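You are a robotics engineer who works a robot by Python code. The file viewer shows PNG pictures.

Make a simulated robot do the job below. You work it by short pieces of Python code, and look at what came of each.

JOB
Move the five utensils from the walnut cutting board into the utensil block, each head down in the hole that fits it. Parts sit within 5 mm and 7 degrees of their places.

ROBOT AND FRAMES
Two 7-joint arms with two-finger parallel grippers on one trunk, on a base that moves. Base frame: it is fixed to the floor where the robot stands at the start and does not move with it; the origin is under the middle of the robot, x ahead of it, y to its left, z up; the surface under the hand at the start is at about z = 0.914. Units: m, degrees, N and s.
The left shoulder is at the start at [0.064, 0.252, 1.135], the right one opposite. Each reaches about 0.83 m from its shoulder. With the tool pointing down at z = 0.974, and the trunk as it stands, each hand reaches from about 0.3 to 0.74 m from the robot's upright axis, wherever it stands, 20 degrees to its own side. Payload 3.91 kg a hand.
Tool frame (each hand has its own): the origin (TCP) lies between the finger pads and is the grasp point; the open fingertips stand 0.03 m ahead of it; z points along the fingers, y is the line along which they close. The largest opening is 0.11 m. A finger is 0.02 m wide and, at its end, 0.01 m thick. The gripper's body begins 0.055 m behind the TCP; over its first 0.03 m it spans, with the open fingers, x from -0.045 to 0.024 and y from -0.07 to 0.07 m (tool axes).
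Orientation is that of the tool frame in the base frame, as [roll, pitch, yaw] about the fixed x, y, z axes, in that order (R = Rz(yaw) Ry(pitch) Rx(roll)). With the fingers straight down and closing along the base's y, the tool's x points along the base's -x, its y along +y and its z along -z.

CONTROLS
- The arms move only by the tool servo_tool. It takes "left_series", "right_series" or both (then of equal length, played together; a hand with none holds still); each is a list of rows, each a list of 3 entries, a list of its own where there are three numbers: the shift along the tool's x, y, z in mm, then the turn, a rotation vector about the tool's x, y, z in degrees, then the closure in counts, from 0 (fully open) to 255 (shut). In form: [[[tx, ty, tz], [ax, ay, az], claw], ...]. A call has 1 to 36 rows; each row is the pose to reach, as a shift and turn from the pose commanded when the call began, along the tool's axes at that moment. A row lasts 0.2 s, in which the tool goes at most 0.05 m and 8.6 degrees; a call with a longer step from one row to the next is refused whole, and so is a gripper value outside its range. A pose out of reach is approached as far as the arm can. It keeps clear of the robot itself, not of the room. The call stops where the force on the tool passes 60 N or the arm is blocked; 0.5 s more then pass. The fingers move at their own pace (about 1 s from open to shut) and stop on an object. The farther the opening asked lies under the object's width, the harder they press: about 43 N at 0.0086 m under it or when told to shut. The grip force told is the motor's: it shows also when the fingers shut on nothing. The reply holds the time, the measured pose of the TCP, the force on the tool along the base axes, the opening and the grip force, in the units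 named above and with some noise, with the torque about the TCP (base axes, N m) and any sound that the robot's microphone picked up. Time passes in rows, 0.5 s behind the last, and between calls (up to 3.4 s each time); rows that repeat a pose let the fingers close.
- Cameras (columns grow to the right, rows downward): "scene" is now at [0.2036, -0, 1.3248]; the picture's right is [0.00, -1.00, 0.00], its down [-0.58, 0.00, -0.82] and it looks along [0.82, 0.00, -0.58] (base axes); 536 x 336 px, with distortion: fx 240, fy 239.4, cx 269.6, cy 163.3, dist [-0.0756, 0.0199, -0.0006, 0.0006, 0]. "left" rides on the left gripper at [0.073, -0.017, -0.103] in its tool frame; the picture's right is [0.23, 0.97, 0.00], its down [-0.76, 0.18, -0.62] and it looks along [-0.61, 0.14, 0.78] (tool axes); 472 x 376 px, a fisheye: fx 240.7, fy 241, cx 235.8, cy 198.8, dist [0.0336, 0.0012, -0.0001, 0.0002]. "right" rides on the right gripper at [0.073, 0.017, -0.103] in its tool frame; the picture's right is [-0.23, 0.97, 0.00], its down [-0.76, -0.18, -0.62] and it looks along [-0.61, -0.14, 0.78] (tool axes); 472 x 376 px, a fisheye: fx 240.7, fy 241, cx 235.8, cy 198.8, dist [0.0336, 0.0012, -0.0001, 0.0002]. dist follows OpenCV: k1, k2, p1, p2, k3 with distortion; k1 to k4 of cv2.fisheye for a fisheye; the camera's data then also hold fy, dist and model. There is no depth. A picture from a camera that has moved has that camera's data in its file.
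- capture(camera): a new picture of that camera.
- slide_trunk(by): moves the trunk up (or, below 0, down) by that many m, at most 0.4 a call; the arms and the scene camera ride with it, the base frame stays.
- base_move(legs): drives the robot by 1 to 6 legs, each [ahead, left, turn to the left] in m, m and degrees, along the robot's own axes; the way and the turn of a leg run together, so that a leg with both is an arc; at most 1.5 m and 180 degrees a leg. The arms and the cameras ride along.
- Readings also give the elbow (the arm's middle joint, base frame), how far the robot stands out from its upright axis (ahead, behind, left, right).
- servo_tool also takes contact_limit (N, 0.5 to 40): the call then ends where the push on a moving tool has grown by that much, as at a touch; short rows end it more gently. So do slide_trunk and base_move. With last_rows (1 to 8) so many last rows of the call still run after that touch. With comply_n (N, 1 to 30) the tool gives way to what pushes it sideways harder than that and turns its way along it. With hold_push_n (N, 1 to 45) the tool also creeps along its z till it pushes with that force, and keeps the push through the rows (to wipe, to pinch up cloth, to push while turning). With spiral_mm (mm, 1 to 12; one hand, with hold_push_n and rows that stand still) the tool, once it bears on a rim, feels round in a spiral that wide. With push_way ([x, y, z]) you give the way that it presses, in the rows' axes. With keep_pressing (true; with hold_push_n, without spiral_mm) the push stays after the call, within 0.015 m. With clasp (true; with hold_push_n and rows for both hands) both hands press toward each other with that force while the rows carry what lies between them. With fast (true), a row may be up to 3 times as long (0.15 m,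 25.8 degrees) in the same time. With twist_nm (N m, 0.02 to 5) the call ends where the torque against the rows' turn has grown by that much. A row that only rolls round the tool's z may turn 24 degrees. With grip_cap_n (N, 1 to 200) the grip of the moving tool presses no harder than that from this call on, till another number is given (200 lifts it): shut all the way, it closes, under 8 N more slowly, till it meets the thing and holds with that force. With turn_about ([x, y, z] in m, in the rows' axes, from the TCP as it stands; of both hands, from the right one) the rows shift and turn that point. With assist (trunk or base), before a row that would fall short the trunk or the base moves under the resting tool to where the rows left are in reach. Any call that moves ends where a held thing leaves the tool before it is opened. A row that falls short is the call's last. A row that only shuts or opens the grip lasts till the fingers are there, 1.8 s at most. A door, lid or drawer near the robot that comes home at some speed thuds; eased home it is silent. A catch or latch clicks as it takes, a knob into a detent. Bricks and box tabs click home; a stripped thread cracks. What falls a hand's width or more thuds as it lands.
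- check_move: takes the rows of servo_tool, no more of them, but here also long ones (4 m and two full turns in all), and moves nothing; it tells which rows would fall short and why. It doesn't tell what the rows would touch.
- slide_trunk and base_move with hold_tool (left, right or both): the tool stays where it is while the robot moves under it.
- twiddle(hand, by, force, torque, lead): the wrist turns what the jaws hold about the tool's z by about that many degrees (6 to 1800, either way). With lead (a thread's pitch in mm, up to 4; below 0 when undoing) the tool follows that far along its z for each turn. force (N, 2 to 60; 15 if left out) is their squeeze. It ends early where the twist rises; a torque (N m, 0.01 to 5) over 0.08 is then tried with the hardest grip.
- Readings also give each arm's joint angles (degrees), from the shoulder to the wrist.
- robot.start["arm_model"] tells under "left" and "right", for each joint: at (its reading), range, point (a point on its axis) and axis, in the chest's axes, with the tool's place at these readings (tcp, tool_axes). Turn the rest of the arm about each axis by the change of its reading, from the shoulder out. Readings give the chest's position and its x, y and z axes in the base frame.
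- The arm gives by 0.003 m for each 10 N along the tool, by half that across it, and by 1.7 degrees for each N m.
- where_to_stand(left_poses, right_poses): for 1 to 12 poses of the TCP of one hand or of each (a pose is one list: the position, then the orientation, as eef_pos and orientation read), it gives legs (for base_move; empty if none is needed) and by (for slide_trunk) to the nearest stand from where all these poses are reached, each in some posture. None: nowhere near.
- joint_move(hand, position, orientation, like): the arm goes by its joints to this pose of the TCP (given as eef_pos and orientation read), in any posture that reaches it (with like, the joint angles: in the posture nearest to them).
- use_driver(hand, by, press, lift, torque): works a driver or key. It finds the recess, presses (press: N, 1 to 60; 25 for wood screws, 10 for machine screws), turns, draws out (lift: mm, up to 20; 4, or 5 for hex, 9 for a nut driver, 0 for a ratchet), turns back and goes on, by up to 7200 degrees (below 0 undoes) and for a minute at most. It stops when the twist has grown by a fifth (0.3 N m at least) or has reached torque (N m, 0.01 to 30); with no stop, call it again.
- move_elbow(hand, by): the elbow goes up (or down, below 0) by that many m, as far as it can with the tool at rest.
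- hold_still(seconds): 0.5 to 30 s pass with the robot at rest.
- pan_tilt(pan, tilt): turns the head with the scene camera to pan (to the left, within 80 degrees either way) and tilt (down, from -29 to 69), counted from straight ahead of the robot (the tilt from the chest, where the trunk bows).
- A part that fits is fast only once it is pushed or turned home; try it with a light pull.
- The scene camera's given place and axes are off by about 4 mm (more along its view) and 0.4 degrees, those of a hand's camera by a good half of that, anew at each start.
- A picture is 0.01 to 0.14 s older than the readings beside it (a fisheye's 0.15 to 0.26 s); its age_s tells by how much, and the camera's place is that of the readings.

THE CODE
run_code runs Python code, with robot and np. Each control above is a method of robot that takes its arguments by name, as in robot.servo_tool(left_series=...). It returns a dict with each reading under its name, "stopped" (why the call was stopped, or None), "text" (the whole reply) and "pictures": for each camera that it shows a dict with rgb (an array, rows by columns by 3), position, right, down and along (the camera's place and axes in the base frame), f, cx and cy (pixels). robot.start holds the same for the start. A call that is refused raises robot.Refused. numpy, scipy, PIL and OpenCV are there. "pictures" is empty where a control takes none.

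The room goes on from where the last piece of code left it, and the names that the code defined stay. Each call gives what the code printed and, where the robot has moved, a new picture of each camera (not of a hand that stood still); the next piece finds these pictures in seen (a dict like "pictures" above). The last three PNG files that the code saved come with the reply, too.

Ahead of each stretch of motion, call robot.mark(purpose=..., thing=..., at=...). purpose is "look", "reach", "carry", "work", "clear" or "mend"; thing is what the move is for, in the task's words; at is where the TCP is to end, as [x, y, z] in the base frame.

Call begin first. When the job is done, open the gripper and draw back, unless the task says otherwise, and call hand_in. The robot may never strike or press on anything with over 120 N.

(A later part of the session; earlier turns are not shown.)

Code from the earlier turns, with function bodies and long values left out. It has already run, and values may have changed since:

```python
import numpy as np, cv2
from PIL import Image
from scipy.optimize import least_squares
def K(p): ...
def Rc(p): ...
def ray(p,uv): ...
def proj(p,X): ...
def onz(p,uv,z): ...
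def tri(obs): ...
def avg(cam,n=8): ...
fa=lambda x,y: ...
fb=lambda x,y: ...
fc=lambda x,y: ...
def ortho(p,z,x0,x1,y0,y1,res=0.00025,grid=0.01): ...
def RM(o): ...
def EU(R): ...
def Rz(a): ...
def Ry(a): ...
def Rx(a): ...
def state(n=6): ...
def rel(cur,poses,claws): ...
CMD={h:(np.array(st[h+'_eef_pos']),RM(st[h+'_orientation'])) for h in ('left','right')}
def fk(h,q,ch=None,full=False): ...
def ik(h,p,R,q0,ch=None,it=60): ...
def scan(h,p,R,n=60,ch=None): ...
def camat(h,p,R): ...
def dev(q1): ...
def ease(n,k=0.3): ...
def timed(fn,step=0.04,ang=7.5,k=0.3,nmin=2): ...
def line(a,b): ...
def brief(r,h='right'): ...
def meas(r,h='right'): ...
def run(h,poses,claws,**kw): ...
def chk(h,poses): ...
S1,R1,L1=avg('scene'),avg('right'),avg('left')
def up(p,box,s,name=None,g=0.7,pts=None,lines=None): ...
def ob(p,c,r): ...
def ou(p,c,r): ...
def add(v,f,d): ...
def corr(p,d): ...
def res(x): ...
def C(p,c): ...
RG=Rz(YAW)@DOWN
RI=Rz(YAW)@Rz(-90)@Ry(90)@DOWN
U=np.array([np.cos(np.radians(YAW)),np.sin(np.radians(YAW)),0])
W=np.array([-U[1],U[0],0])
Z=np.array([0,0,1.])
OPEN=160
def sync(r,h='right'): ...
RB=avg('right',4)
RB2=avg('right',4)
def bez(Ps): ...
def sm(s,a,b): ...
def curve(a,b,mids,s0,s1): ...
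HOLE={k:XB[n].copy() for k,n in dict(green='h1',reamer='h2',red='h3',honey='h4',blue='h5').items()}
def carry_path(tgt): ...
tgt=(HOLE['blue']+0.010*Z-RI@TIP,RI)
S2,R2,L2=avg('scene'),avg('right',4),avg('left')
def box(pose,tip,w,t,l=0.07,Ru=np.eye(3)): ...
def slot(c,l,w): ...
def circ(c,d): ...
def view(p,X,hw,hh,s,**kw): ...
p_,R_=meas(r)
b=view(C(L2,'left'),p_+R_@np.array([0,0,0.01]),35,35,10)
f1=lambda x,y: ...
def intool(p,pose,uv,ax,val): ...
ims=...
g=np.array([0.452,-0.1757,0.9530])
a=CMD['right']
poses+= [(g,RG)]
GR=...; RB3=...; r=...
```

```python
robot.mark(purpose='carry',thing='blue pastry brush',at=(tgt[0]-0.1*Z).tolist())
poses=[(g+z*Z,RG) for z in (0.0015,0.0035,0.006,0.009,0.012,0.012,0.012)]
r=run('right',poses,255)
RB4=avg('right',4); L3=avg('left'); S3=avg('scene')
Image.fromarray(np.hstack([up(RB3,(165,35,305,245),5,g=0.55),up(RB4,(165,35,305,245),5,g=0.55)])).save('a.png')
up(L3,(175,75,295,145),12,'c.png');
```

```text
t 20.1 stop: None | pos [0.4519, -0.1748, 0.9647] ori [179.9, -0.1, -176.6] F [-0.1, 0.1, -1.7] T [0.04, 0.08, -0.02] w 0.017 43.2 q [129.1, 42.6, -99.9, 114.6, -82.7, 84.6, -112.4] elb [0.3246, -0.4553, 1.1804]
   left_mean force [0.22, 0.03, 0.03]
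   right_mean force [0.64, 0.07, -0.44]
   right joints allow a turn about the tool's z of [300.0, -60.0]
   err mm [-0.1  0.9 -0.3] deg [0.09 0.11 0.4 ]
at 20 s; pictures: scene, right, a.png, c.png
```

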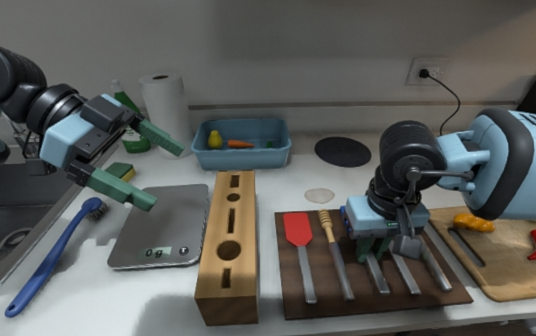

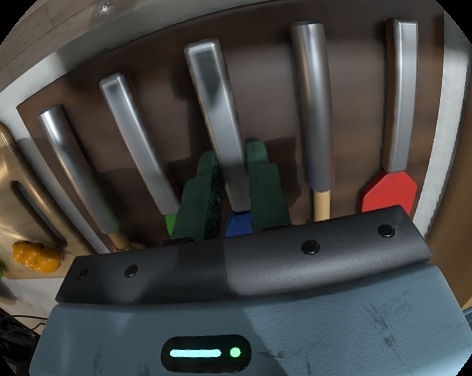

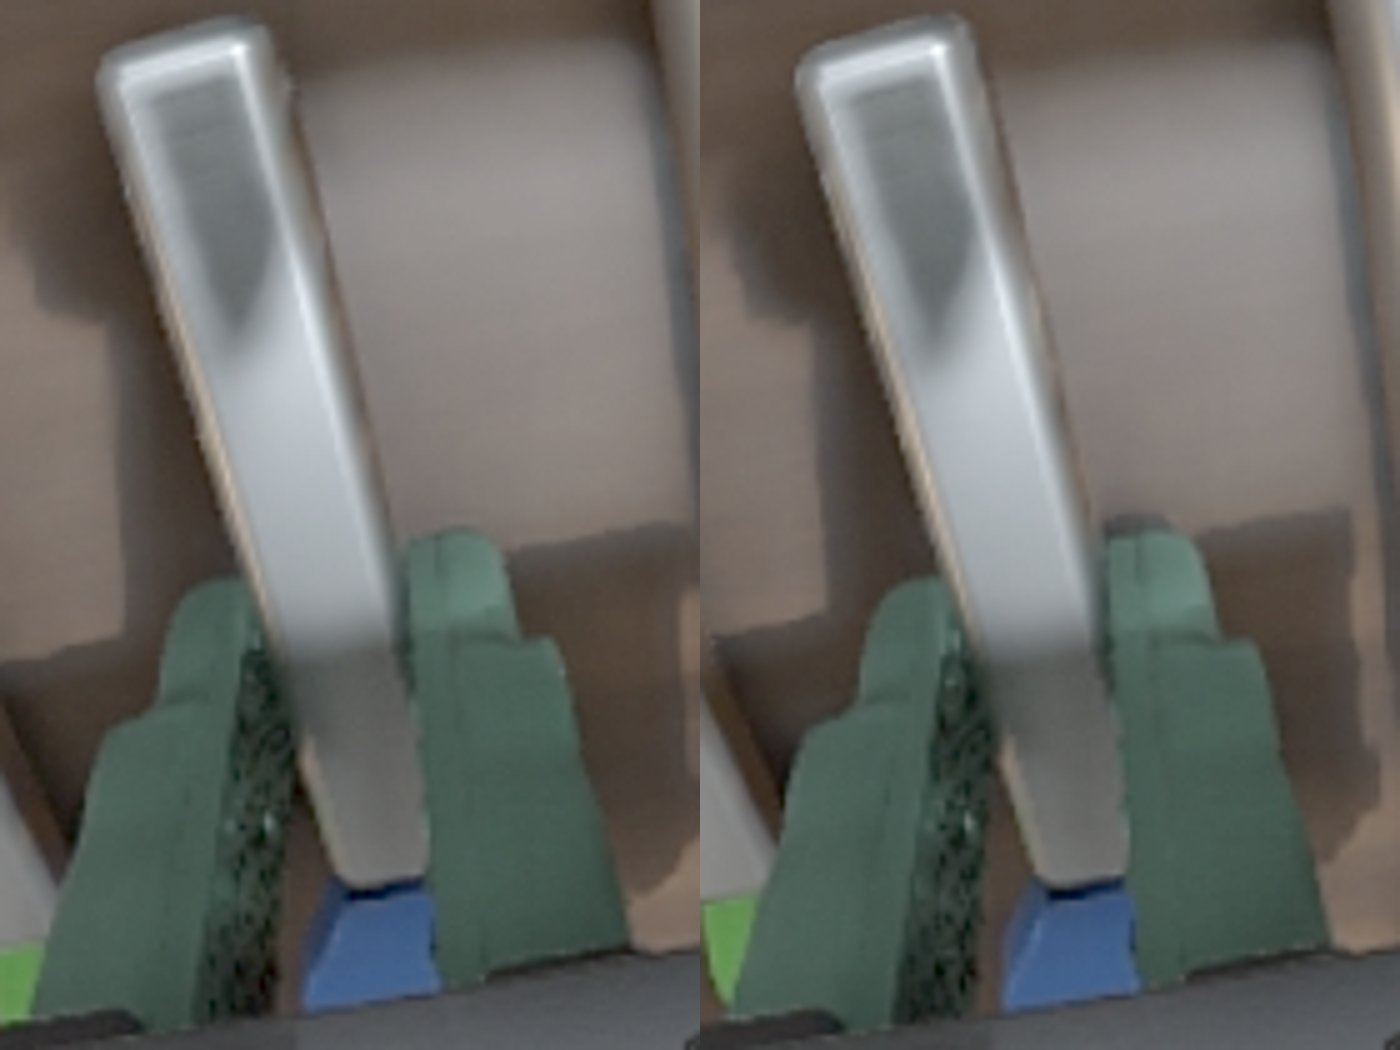

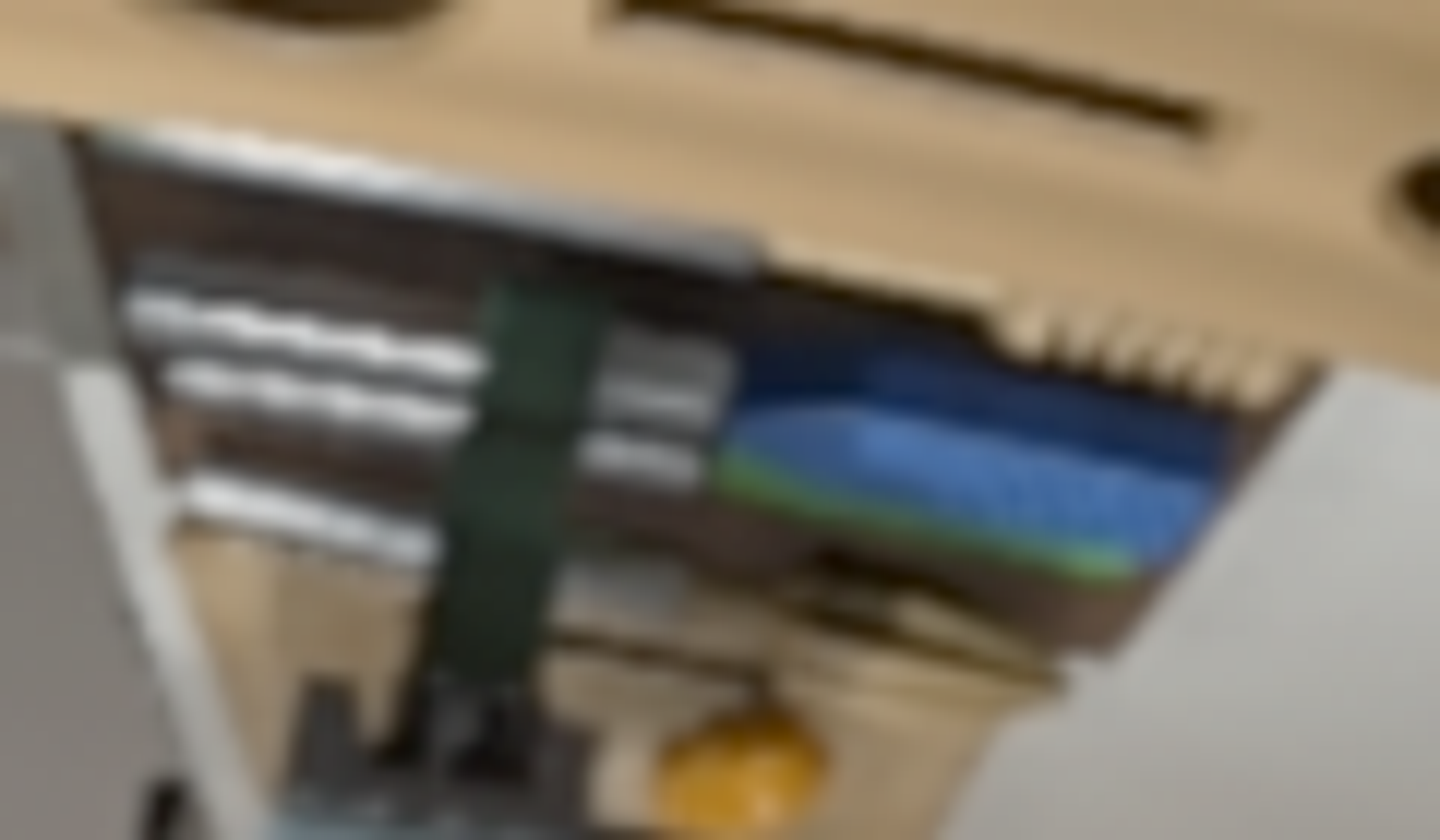

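```python
sync(r)
def carry_path(tgt,up_=0.16):
    a=CMD['right']
    return timed(curve(a,tgt,[a[0]+up_*Z,tgt[0]+0.045*Z-0.09*W],0.03,0.95),step=0.026,ang=7.0,k=0.24)[0]
TIP=np.array([-0.12,0,0.0225])
tgt=(HOLE['blue']+0.012*Z-RI@TIP,RI)
poses=carry_path(tgt,0.15); poses.append(poses[-1])
def look(name,Ls,hw=32,hh=50,dz=0.04):
    global Sx,Lx,Rx_
    Sx,Lx,Rx_=C(avg('scene'),'scene'),C(avg('left'),'left'),C(avg('right',4),'right')
    for p,n in ((Sx,'a.png'),(Lx,'b.png')):
        Image.fromarray(np.hstack([view(p,HOLE[name]+dz*Z,hw,hh,11),view(p,HOLE[name]+dz*Z,hw,hh,11,lines=Ls)])).save(n)
if chk('right',poses):
    r=run('right',poses,255)
    look('blue',box(meas(r),TIP,0.038,0.014)+[slot(HOLE['blue'],0.040,0.017)])
```

```text
28 rows: every row is in reach
t 26.0 stop: None | pos [0.5845, 0.0438, 1.1376] ori [161.9, -89.7, 110.8] F [0.2, -0.1, -0.9] T [-0.02, -0.02, -0.02] w 0.0168 43.3 q [111.0, 24.7, -78.0, 76.8, -16.6, 42.4, -78.3] elb [0.3794, -0.3647, 1.1014]
   right joints allow a turn about the tool's z of [300.0, -120.0]
   err mm [ 2.1 -1.6 -2. ] deg [-0.28 -0.11 -0.3 ]
box [201, 115, 265, 215] s 11
box [201, 115, 265, 215] s 11
box [306, 86, 370, 186] s 11
box [306, 86, 370, 186] s 11
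at 26 s; pictures: scene, right, a.png, b.png
```

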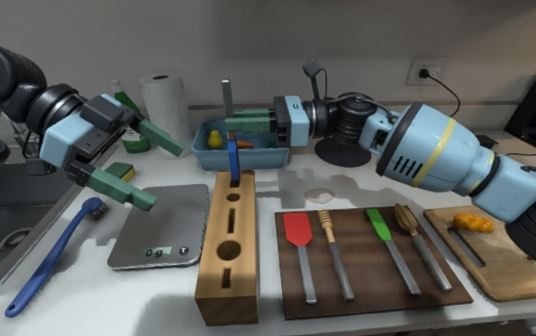

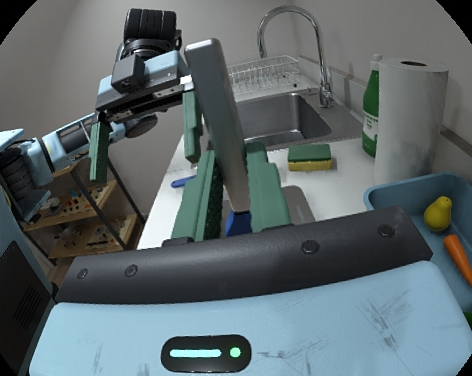

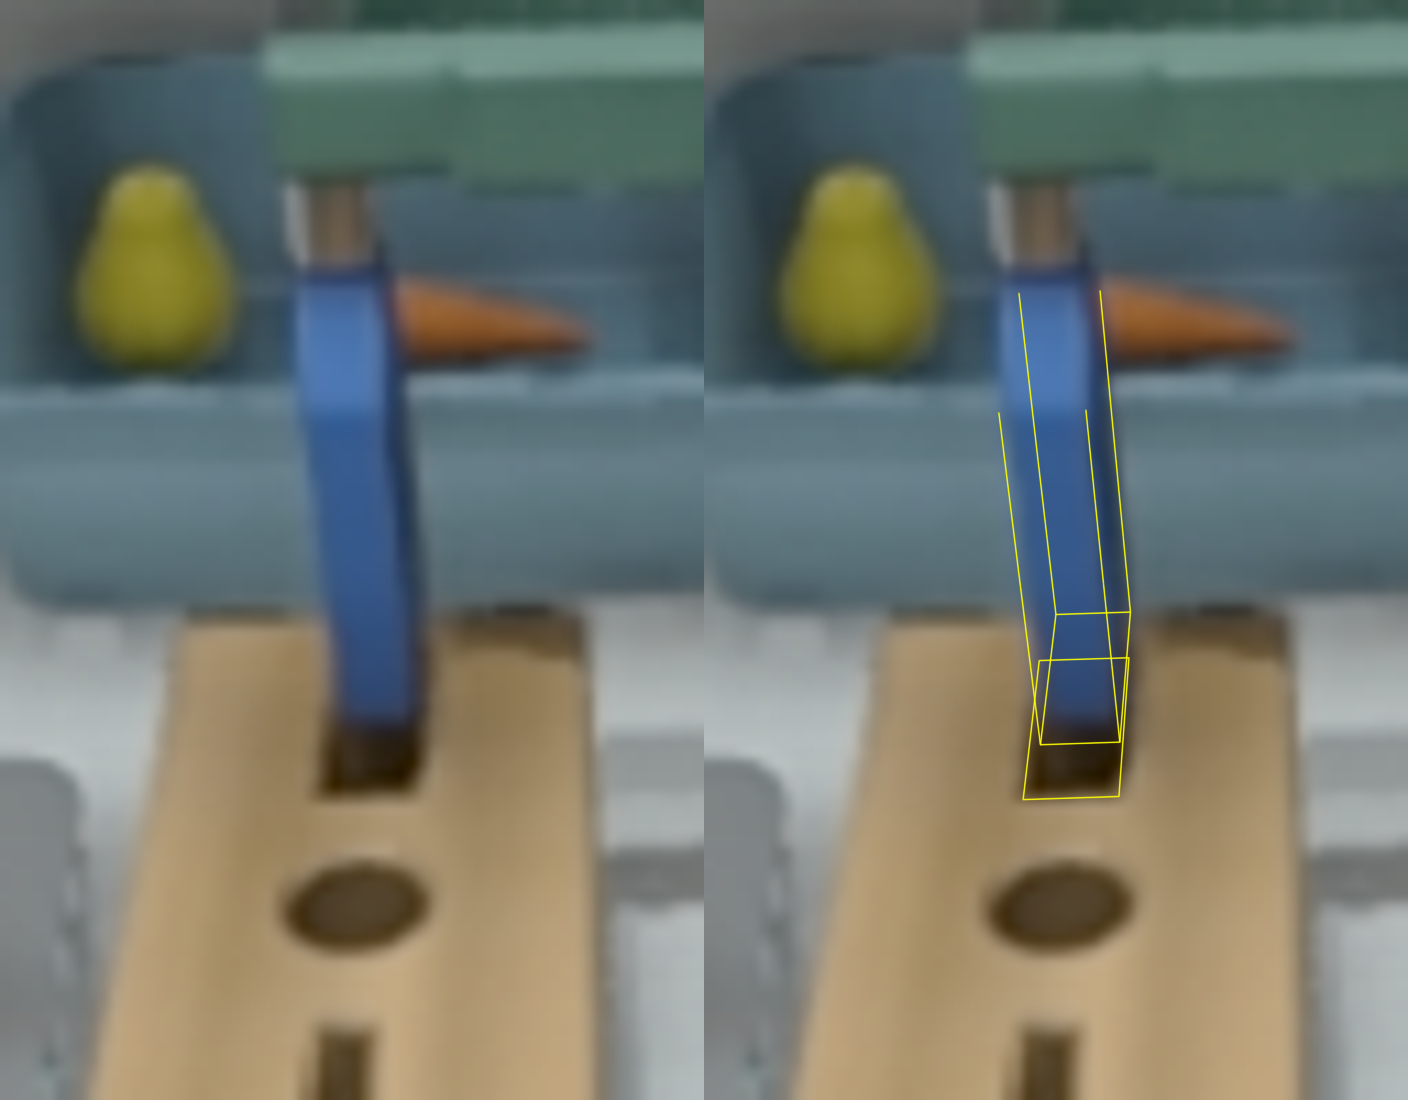

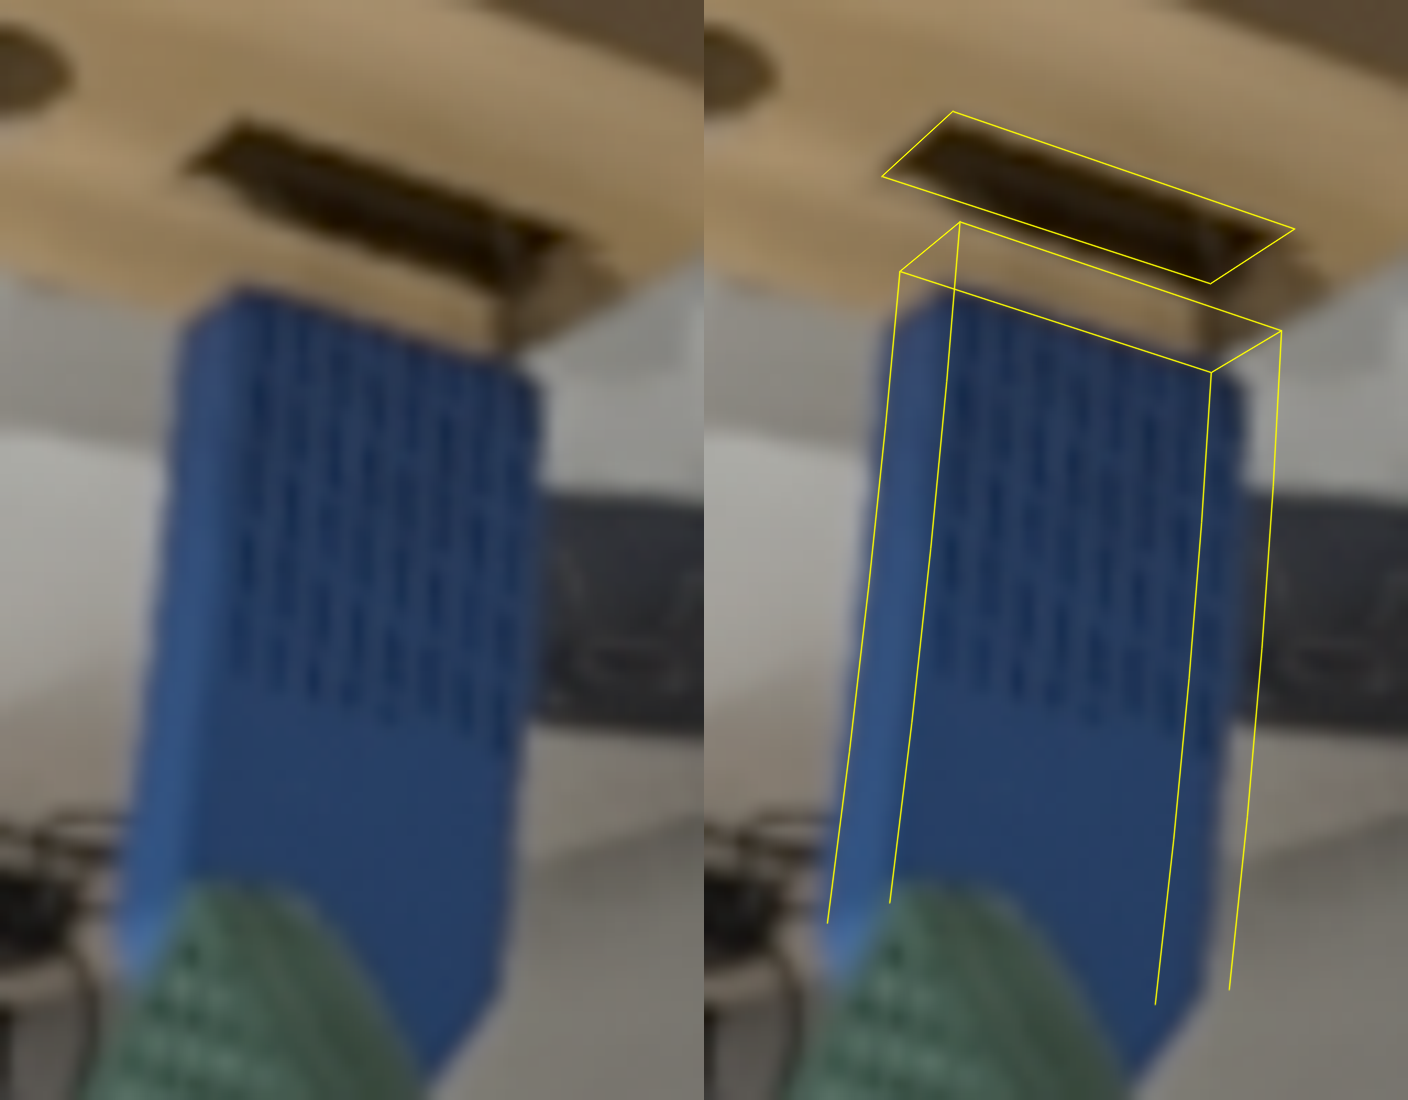

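```python
def px(b,s,x,y): return np.array([b[0]+(x+.5)/s-.5,b[1]+(y+.5)/s-.5])
def fitrect(obs,c0,l0,w0):
    # obs: (cam,(a,b),uv)
    def f(x):
        return np.r_[np.ravel([(proj(p,x[:3]+a*U*x[3]/2+b*W*x[4]/2)[0]-uv)/0.3 for p,(a,b),uv in obs]),(x[3]-l0)/0.003,(x[4]-w0)/0.002]
    s=least_squares(f,np.r_[c0,l0,w0],x_scale=0.001); print(s.x,'rms',np.sqrt(np.mean(s.fun**2))*0.3); return s.x[:3]
bs,bl=(201,115),(306,86)
sS=lambda x,y:px(bs,11,x,y); sL=lambda x,y:px(bl,11,x,y)
h=HOLE['blue']
tip=fitrect([(Lx,(-1,1),sL(243,285)),(Lx,(1,1),sL(548,380)),(Lx,(-1,-1),sL(182,330)),(Sx,(-1,1),sS(340,727)),(Sx,(-1,-1),sS(412,724))],h,0.036,0.013)
sh=fitrect([(Lx,(1,1),sL(502,995)),(Lx,(-1,-1),sL(112,935)),(Sx,(-1,1),sS(303,415)),(Sx,(-1,-1),sS(384,412))],h,0.038,0.014)
so=fitrect([(Lx,(-1,1),sL(245,116)),(Lx,(1,1),sL(582,235)),(Lx,(-1,-1),sL(176,175)),(Lx,(1,-1),sL(505,283)),(Sx,(-1,1),sS(320,798)),(Sx,(-1,-1),sS(414,796)),(Sx,(1,1),sS(338,660)),(Sx,(1,-1),sS(426,658))],h,0.04,0.017)
print('tip-slot',(tip-so)*1000,'axis',np.degrees((sh-tip)/np.linalg.norm(sh-tip)))
m=meas(r); print('tip in tool',m[1].T@(tip-m[0]),m[1].T@(sh-m[0]))
```

```text
[0.582  0.065  1.0238 0.0361 0.0133] rms 0.3623142089330375
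[0.5822 0.065  1.0883 0.0373 0.0131] rms 0.2317994475592077
[0.581  0.0676 1.0079 0.0398 0.0162] rms 0.1283501068891746
tip-slot [ 0.9377 -2.6264 15.9616] axis [ 0.2049  0.0675 57.2954]
tip in tool [-0.1137 -0.0017  0.0218] [-0.0492 -0.0014  0.0216]
at 26 s; pictures: none, as the robot has not moved
```

```python
sync(r)
def retarget(tip,goal,R=None):
    p0,R0_=CMD['right']; t=R0_.T@(tip-p0); R=R0_ if R is None else R
    return (goal-R@t,R)
tg=retarget(tip,so+0.005*Z,Rz(0.3)@CMD['right'][1])
poses,_=timed(line(CMD['right'],tg),step=0.008); poses.append(poses[-1])
r=run('right',poses,255)
TIP=np.array([-0.1137,-0.0017,0.0218])
look('blue',box(meas(r),TIP,0.037,0.013,l=0.0645)+[slot(so,0.040,0.0162)])
```

```text
t 26.9 stop: None | pos [0.582, 0.0479, 1.1299] ori [153.8, -89.8, 119.2] F [-0.4, 0.4, 0.0] T [-0.04, 0.04, 0.01] w 0.0168 43.0 q [109.8, 24.4, -77.9, 76.9, -16.9, 42.1, -79.3] elb [0.3793, -0.3609, 1.0954]
   right joints allow a turn about the tool's z of [300.0, -110.0]
   err mm [-1.7  1.5  3.3] deg [0.11 0.01 0.  ]
box [201, 115, 265, 215] s 11
box [201, 115, 265, 215] s 11
box [306, 86, 370, 186] s 11
box [306, 86, 370, 186] s 11
at 27 s; pictures: scene, right, a.png, b.png
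```

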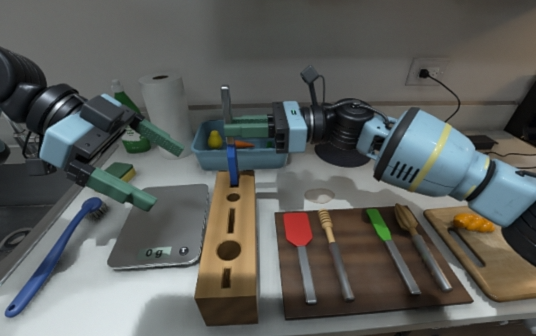

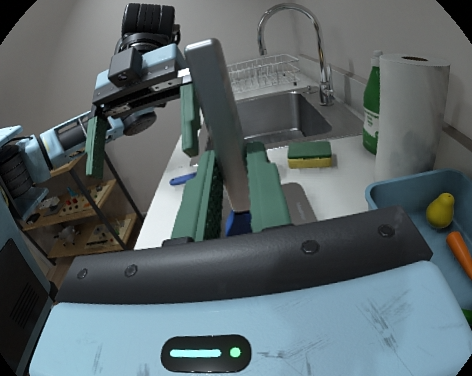

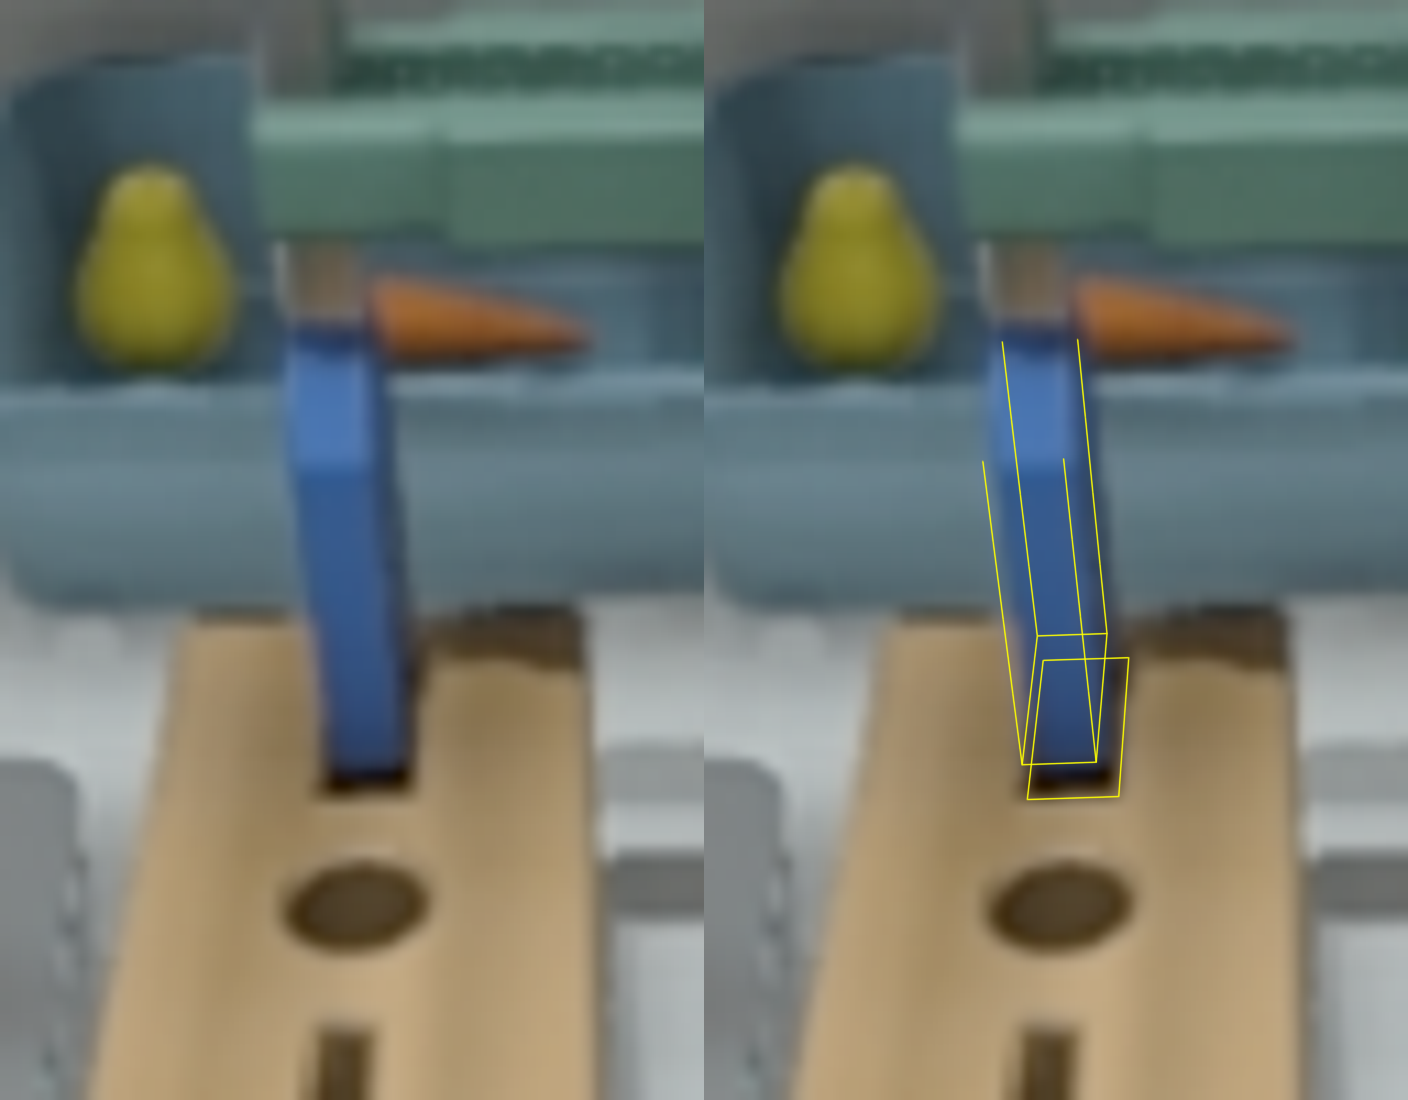

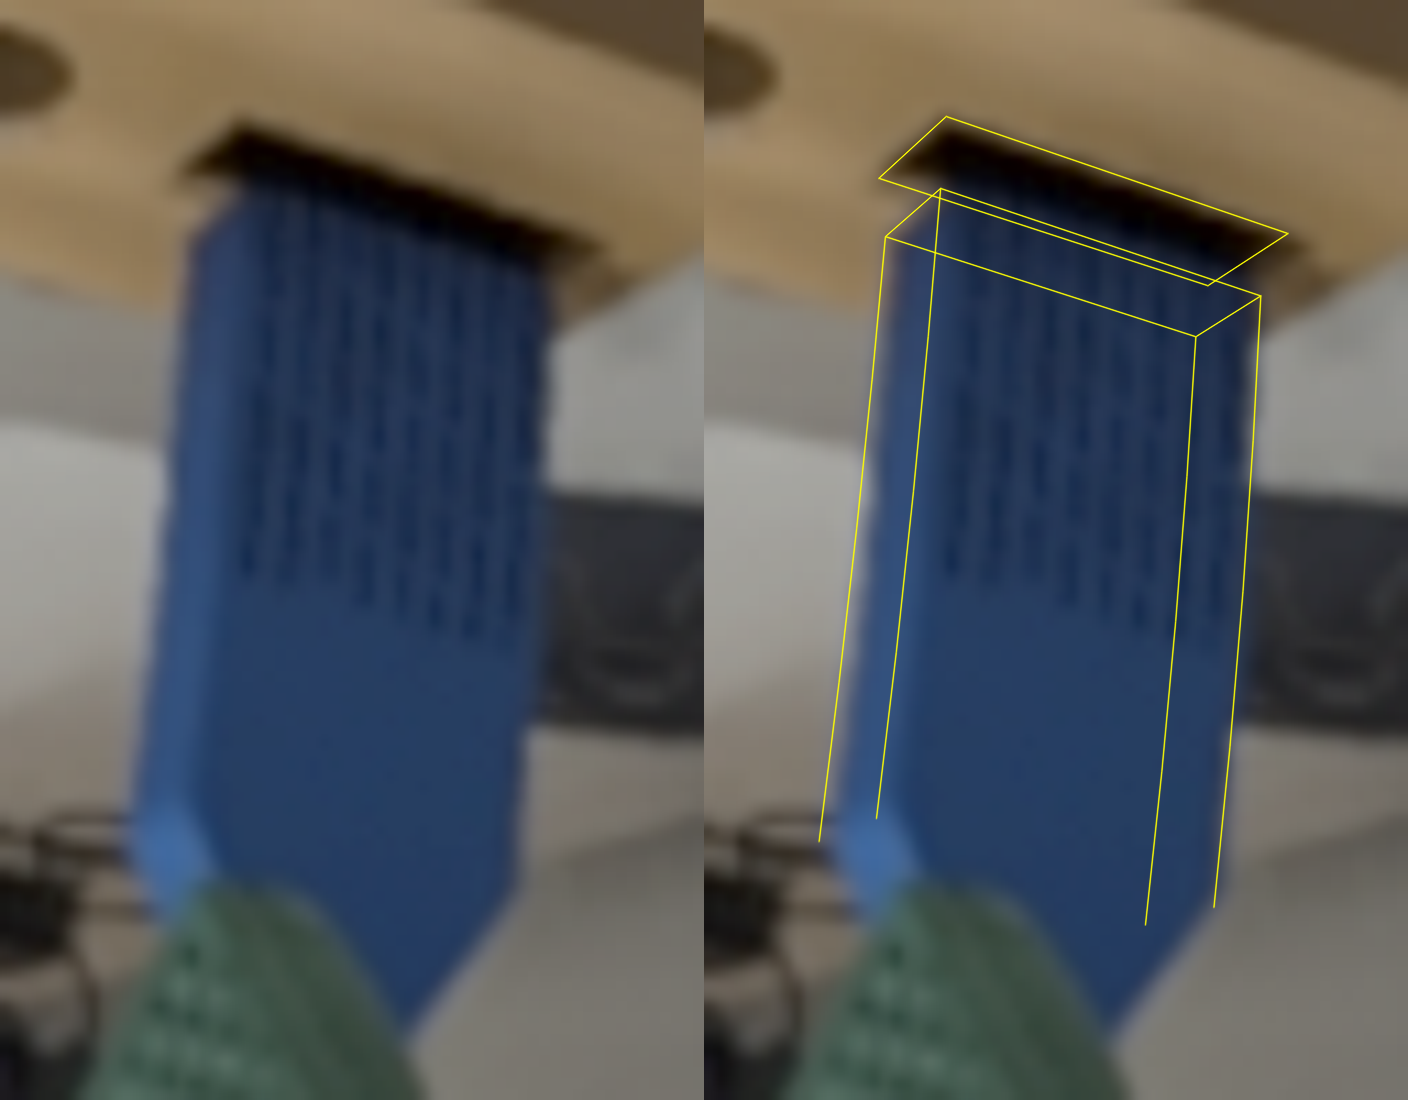

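```python
sh=fitrect([(Lx,(1,1),sL(520,890)),(Lx,(-1,-1),sL(127,835)),(Sx,(-1,1),sS(290,468)),(Sx,(-1,-1),sS(371,465))],h,0.038,0.014)
print((sh-so)*1000)
CMD['right']=(np.array([0.5817,0.048,1.129]),CMD['right'][1])
def insert(depth,lim=5,first=(0.003,0.006,0.009,0.012),off=np.zeros(3)):
    p0,R=CMD['right']; ds=list(first)+list(np.arange(first[-1]+0.005,depth+1e-6,0.005))
    poses=[(p0+off-d*Z,R) for d in ds]
    if not chk('right',poses): return
    r=run('right',poses,255,contact_limit=lim)
    if r['stopped']: CMD['right']=(np.r_[(p0+off)[:2],r['right_eef_pos'][2]],R)
    print('went',p0[2]-r['right_eef_pos'][2]); return r
if np.hypot(*(sh-so)[:2])<0.0012:
    r=insert(0.10)
    look('blue',[slot(so,0.040,0.0162)])
```

```text
[0.5811 0.068  1.0786 0.037  0.0135] rms 0.25803950885100163
[ 0.0627  0.3704 70.7374]
21 rows: every row is in reach
t 31.3 stop: stopped in row 19 (right hand): the force on the tool changed by as much as was asked; the commanded pose now lies on the row's line, as far along as the tool got | pos [0.5829, 0.0468, 1.0521] ori [137.8, -89.8, 135.0] F [-0.6, 0.3, -0.3] T [0.02, -0.02, 0.01] w 0.0168 43.4 q [101.4, 23.6, -78.0, 75.0, -17.1, 43.2, -87.8] elb [0.3691, -0.3562, 1.0522]
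   right joints allow a turn about the tool's z of [300.0, -100.0]
   stopped in row 19 (right hand) the force on the tool changed by as much as was asked; the commanded pose now lies on the row's line, as far along as the tool got
   err mm [ 1.2 -1.2 20.1] deg [ 0.14 -0.03 -0.2 ]
went 0.07689999999999997
box [201, 115, 265, 215] s 11
box [201, 115, 265, 215] s 11
box [306, 86, 370, 186] s 11
box [306, 86, 370, 186] s 11
at 31 s; pictures: scene, right, a.png, b.png
```

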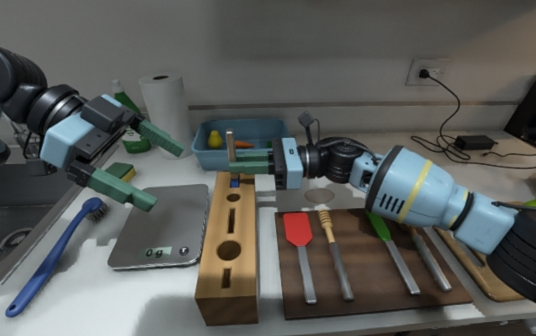

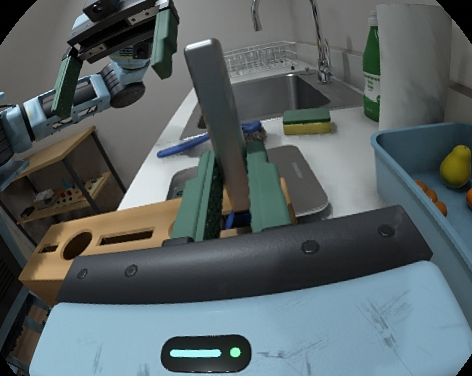

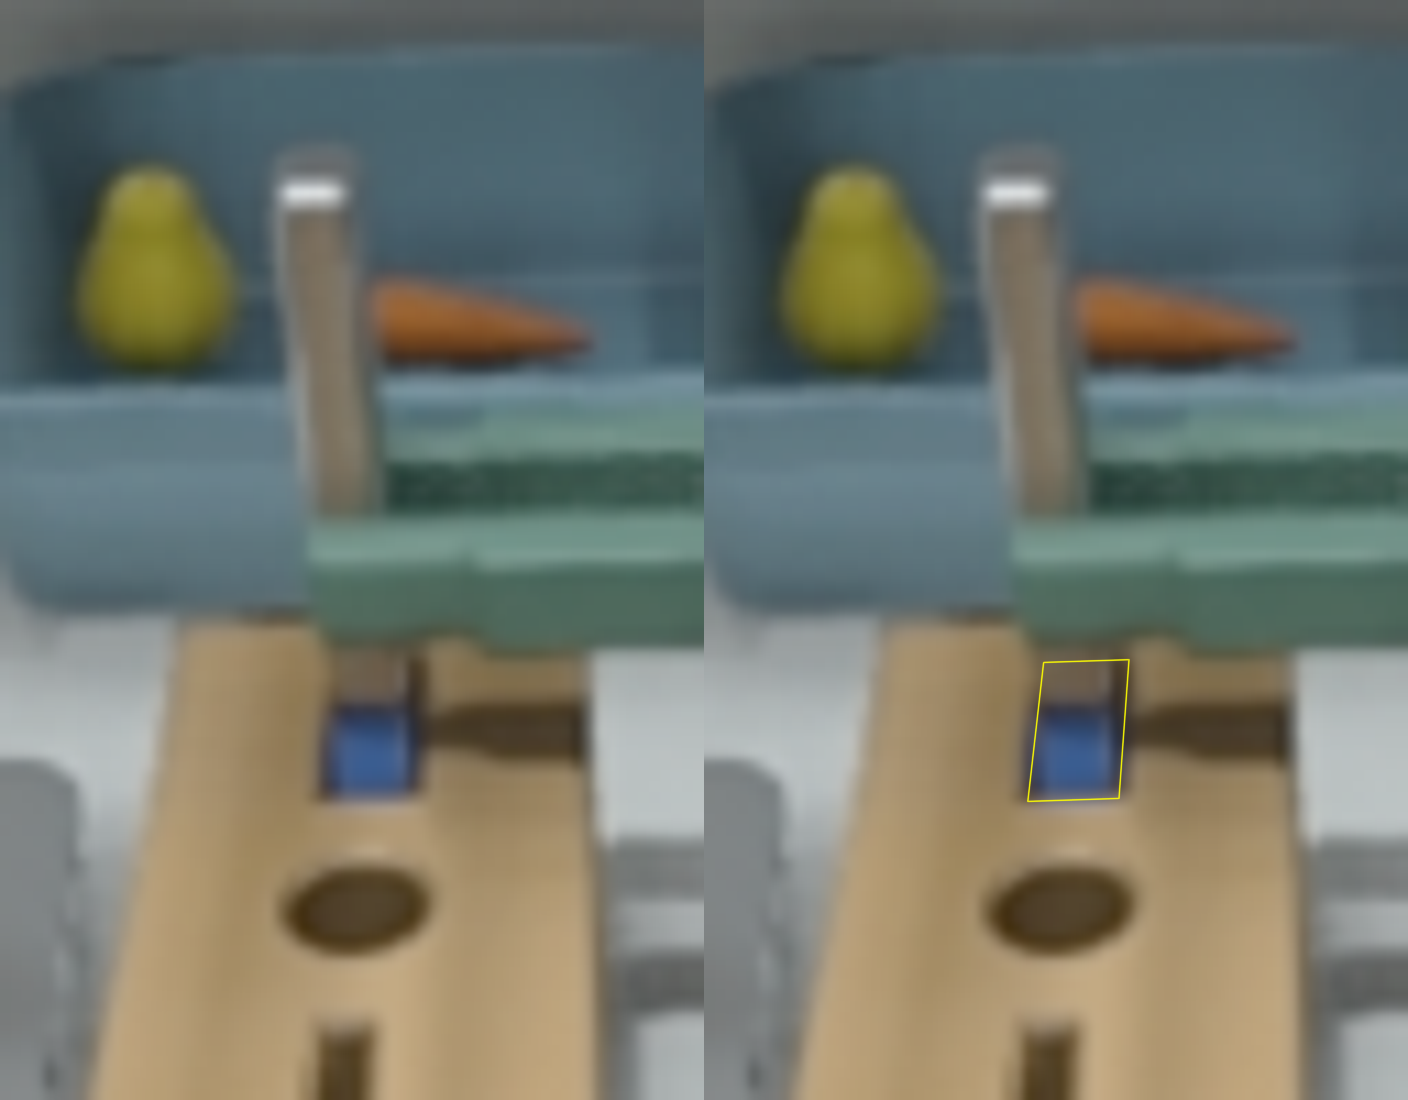

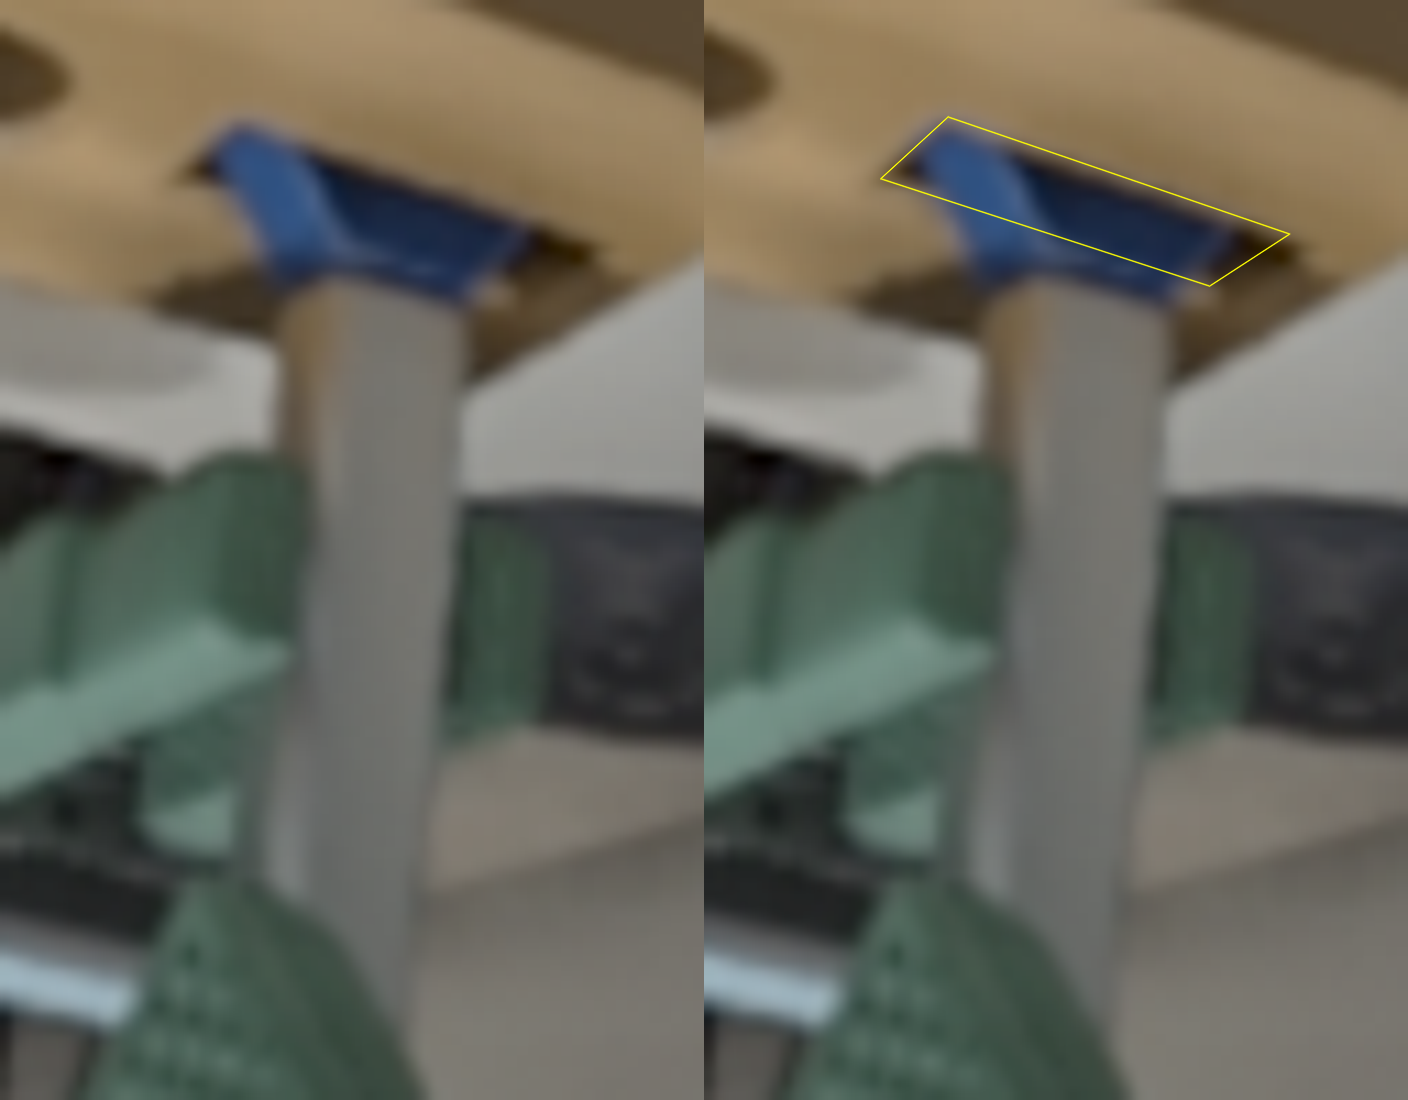

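```python
p0,R=CMD['right']
robot.mark(purpose='work',thing='blue pastry brush',at=p0.tolist())
r=run('right',[(p0-d*Z,R) for d in (0.001,0.002,0.003,0.003,0.003)],255)
CMD['right']=(p0-0.003*Z,R)
```

```text
t 32.4 stop: None | pos [0.5828, 0.047, 1.052] ori [96.4, -89.8, 176.6] F [0.3, -2.1, 6.4] T [-0.02, -0.06, -0.01] w 0.0168 43.3 q [101.3, 23.5, -77.9, 74.9, -17.2, 43.3, -88.0] elb [0.3732, -0.3586, 1.0495]
   left_mean force [0.03, 0.08, 0.38]
   right_mean force [-0.17, -1.66, 6.19]
   right joints allow a turn about the tool's z of [300.0, -100.0]
   err mm [ 1.1 -1.   2.9] deg [ 0.27 -0.09  0.  ]
at 32 s; pictures: scene, right
```

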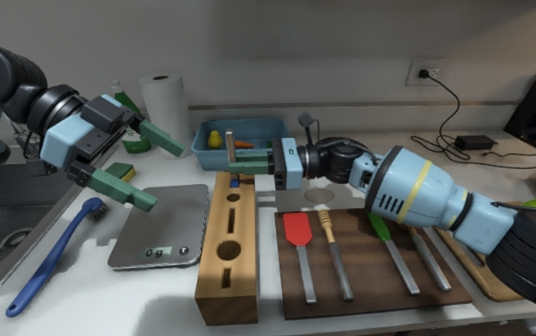

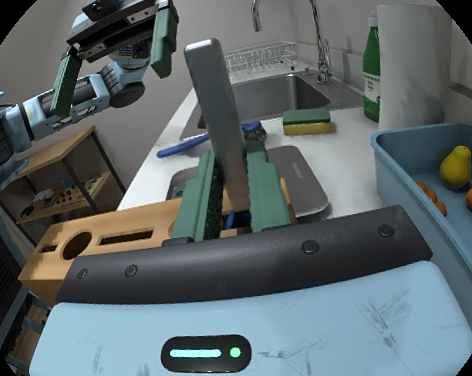

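```python
def release_and_reach(name,nextname,g):
    p0,R=CMD['right']; p1=p0+0.002*Z
    end=(g+0.003*Z,RG)
    poses,_=timed(curve((p1,R),end,[p1-0.13*W+0.01*Z,g+0.17*Z-0.02*W,g+0.10*Z],0.08,0.86),step=0.035,ang=8.0,k=0.22)
    poses.append(poses[-1])
    if not chk('right',poses): return
    # clearance of fingertips and body corners against the block
    pts=np.array([[x,y,z] for x,y,z in [(sx*.01,sy*.032,.03) for sx in(1,-1) for sy in(1,-1)]+[(x,sy*.06,-.055) for x in(-.045,.024) for sy in(1,-1)]])
    mc=1
    for p,Rr in poses:
        Q=p+pts@Rr.T-HOLE['red']; d=np.c_[abs(Q@U-0.003)-0.132,abs(Q@W)-0.039,Q[:,2]-0.002]
        mc=min(mc,np.linalg.norm(np.maximum(d,0),axis=1).min())
    print('least clearance to block',mc)
    if mc<0.008: return
    robot.mark(purpose='clear',thing=name,at=(p1-0.04*W).tolist())
    r=run('right',[(p1,R)],OPEN)
    print('w',r['right_grip_width'])
    if r['right_grip_width']<0.025: r=run('right',[(p1,R)],OPEN)
    robot.mark(purpose='reach',thing=nextname,at=g.tolist())
    return run('right',poses,OPEN)
g=np.array([0.448,-0.1198,0.9548])
r=release_and_reach('blue pastry brush','honey dipper',g)
```

```text
25 rows: every row is in reach
least clearance to block 0.03142976766771444
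t 33.2 stop: None | pos [0.5828, 0.0475, 1.0509] ori [96.3, -89.9, 176.5] F [0.3, -0.3, -0.6] T [0.0, 0.0, 0.0] w 0.0408 0.0 q [101.1, 23.5, -77.8, 74.9, -17.3, 43.2, -88.1] elb [0.3726, -0.3552, 1.0502]
   right joints allow a turn about the tool's z of [300.0, -100.0]
   err mm [ 1.1 -0.5 -0.2] deg [ 0.27  0.01 -0.2 ]
w 0.0408
t 38.4 stop: None | pos [0.449, -0.1203, 0.9566] ori [179.8, 0.1, -176.9] F [-0.3, 0.3, -1.0] T [0.01, -0.02, -0.02] w 0.0408 0.0 q [127.9, 33.8, -100.1, 112.5, -83.3, 82.7, -105.6] elb [0.3557, -0.414, 1.1814]
   right joints allow a turn about the tool's z of [280.0, -60.0]
   err mm [ 1.  -0.5 -1.2] deg [ 0.21 -0.09  0.1 ]
at 38 s; pictures: scene, right
```

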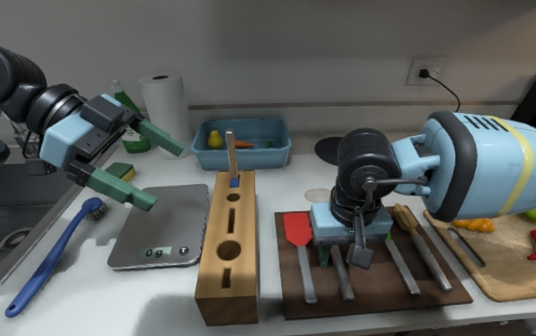

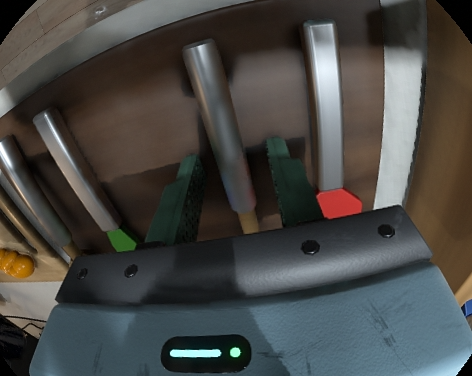

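```python
def grip(r,dy=0.0,z=0.9543):
    global GR,RGp
    sync(r); p=CMD['right'][0]+dy*W; p[2]=z
    r=run('right',[(p,RG)]*4,[OPEN+20,255,255,255]); GR=meas(r); RGp=avg('right',3); return r
def carry(name,label,tip,R,hover=0.010,up_=0.15):
    global tgt
    tgt=(HOLE[name]+hover*Z-R@tip,R); a=CMD['right']
    a1=(a[0]+0.004*Z,a[1])
    poses=[(a[0]+0.0015*Z,a[1]),a1]+timed(curve(a1,tgt,[a1[0]+up_*Z,tgt[0]+0.045*Z-0.07*W],0.03,0.95),step=0.026,ang=7.0,k=0.24)[0]
    poses+= [poses[-1]]
    tp=np.array([p+Rr@tip for p,Rr in poses]); near=(tp-HOLE[name])@W>-0.07
    print('lowest tip near block',tp[near,2].min(),'lowest tip after start',tp[4:,2].min())
    if chk('right',poses):
        robot.mark(purpose='carry',thing=label,at=(tgt[0]-(hover+0.071)*Z).tolist())
        return run('right',poses,255)
def cyl(pose,tip,d,ls,ax=np.array([1.,0,0])):
    p,R=pose; return [circ(p+R@(tip+l*ax),d) for l in ls]
r=grip(r)
if 0.013<r['right_grip_width']<0.022:
    TIP=np.array([-0.117,0,0.019])
    Rh=RI@Ry(0.7)   # the dipper lies with its head slightly raised
    print('axis up',Rh@np.array([np.cos(np.radians(.7)),0,np.sin(np.radians(.7))]))
    r=carry('honey','honey dipper',TIP,Rh)
    look('honey',cyl(meas(r),TIP,0.022,(0,0.045))+[circ(HOLE['honey'],0.024)])
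```

```text
t 39.4 stop: None | pos [0.4488, -0.1212, 0.9541] ori [179.8, 0.0, -177.1] F [-0.8, -1.3, 0.9] T [-0.04, 0.01, 0.03] w 0.0162 43.2 q [127.7, 33.8, -100.2, 112.4, -83.5, 82.6, -105.6] elb [0.3525, -0.4122, 1.1799]
   left_mean force [0.11, -0.06, -0.07]
   right_mean force [-0.12, -0.77, 1.08]
   right joints allow a turn about the tool's z of [280.0, -60.0]
   err mm [-0.2 -0.9 -0.2] deg [ 0.2   0.01 -0.1 ]
axis up [-0.  0.  1.]
lowest tip near block 1.0175603583726243 lowest tip after start 0.9578666316309257
29 rows: every row is in reach
t 45.3 stop: None | pos [0.535, 0.0443, 1.1337] ori [-22.4, -89.5, -64.7] F [-0.6, -0.1, -0.1] T [-0.03, 0.02, 0.02] w 0.0162 43.6 q [107.6, 29.9, -76.4, 91.0, -20.6, 34.3, -74.7] elb [0.3676, -0.3925, 1.0901]
   right joints allow a turn about the tool's z of [300.0, -120.0]
   err mm [ 0.2 -0.6 -0.6] deg [-0.25  0.18 -0.1 ]
box [199, 131, 263, 231] s 11
box [199, 131, 263, 231] s 11
box [266, 75, 330, 175] s 11
box [266, 75, 330, 175] s 11
at 45 s; pictures: scene, right, a.png, b.png
```

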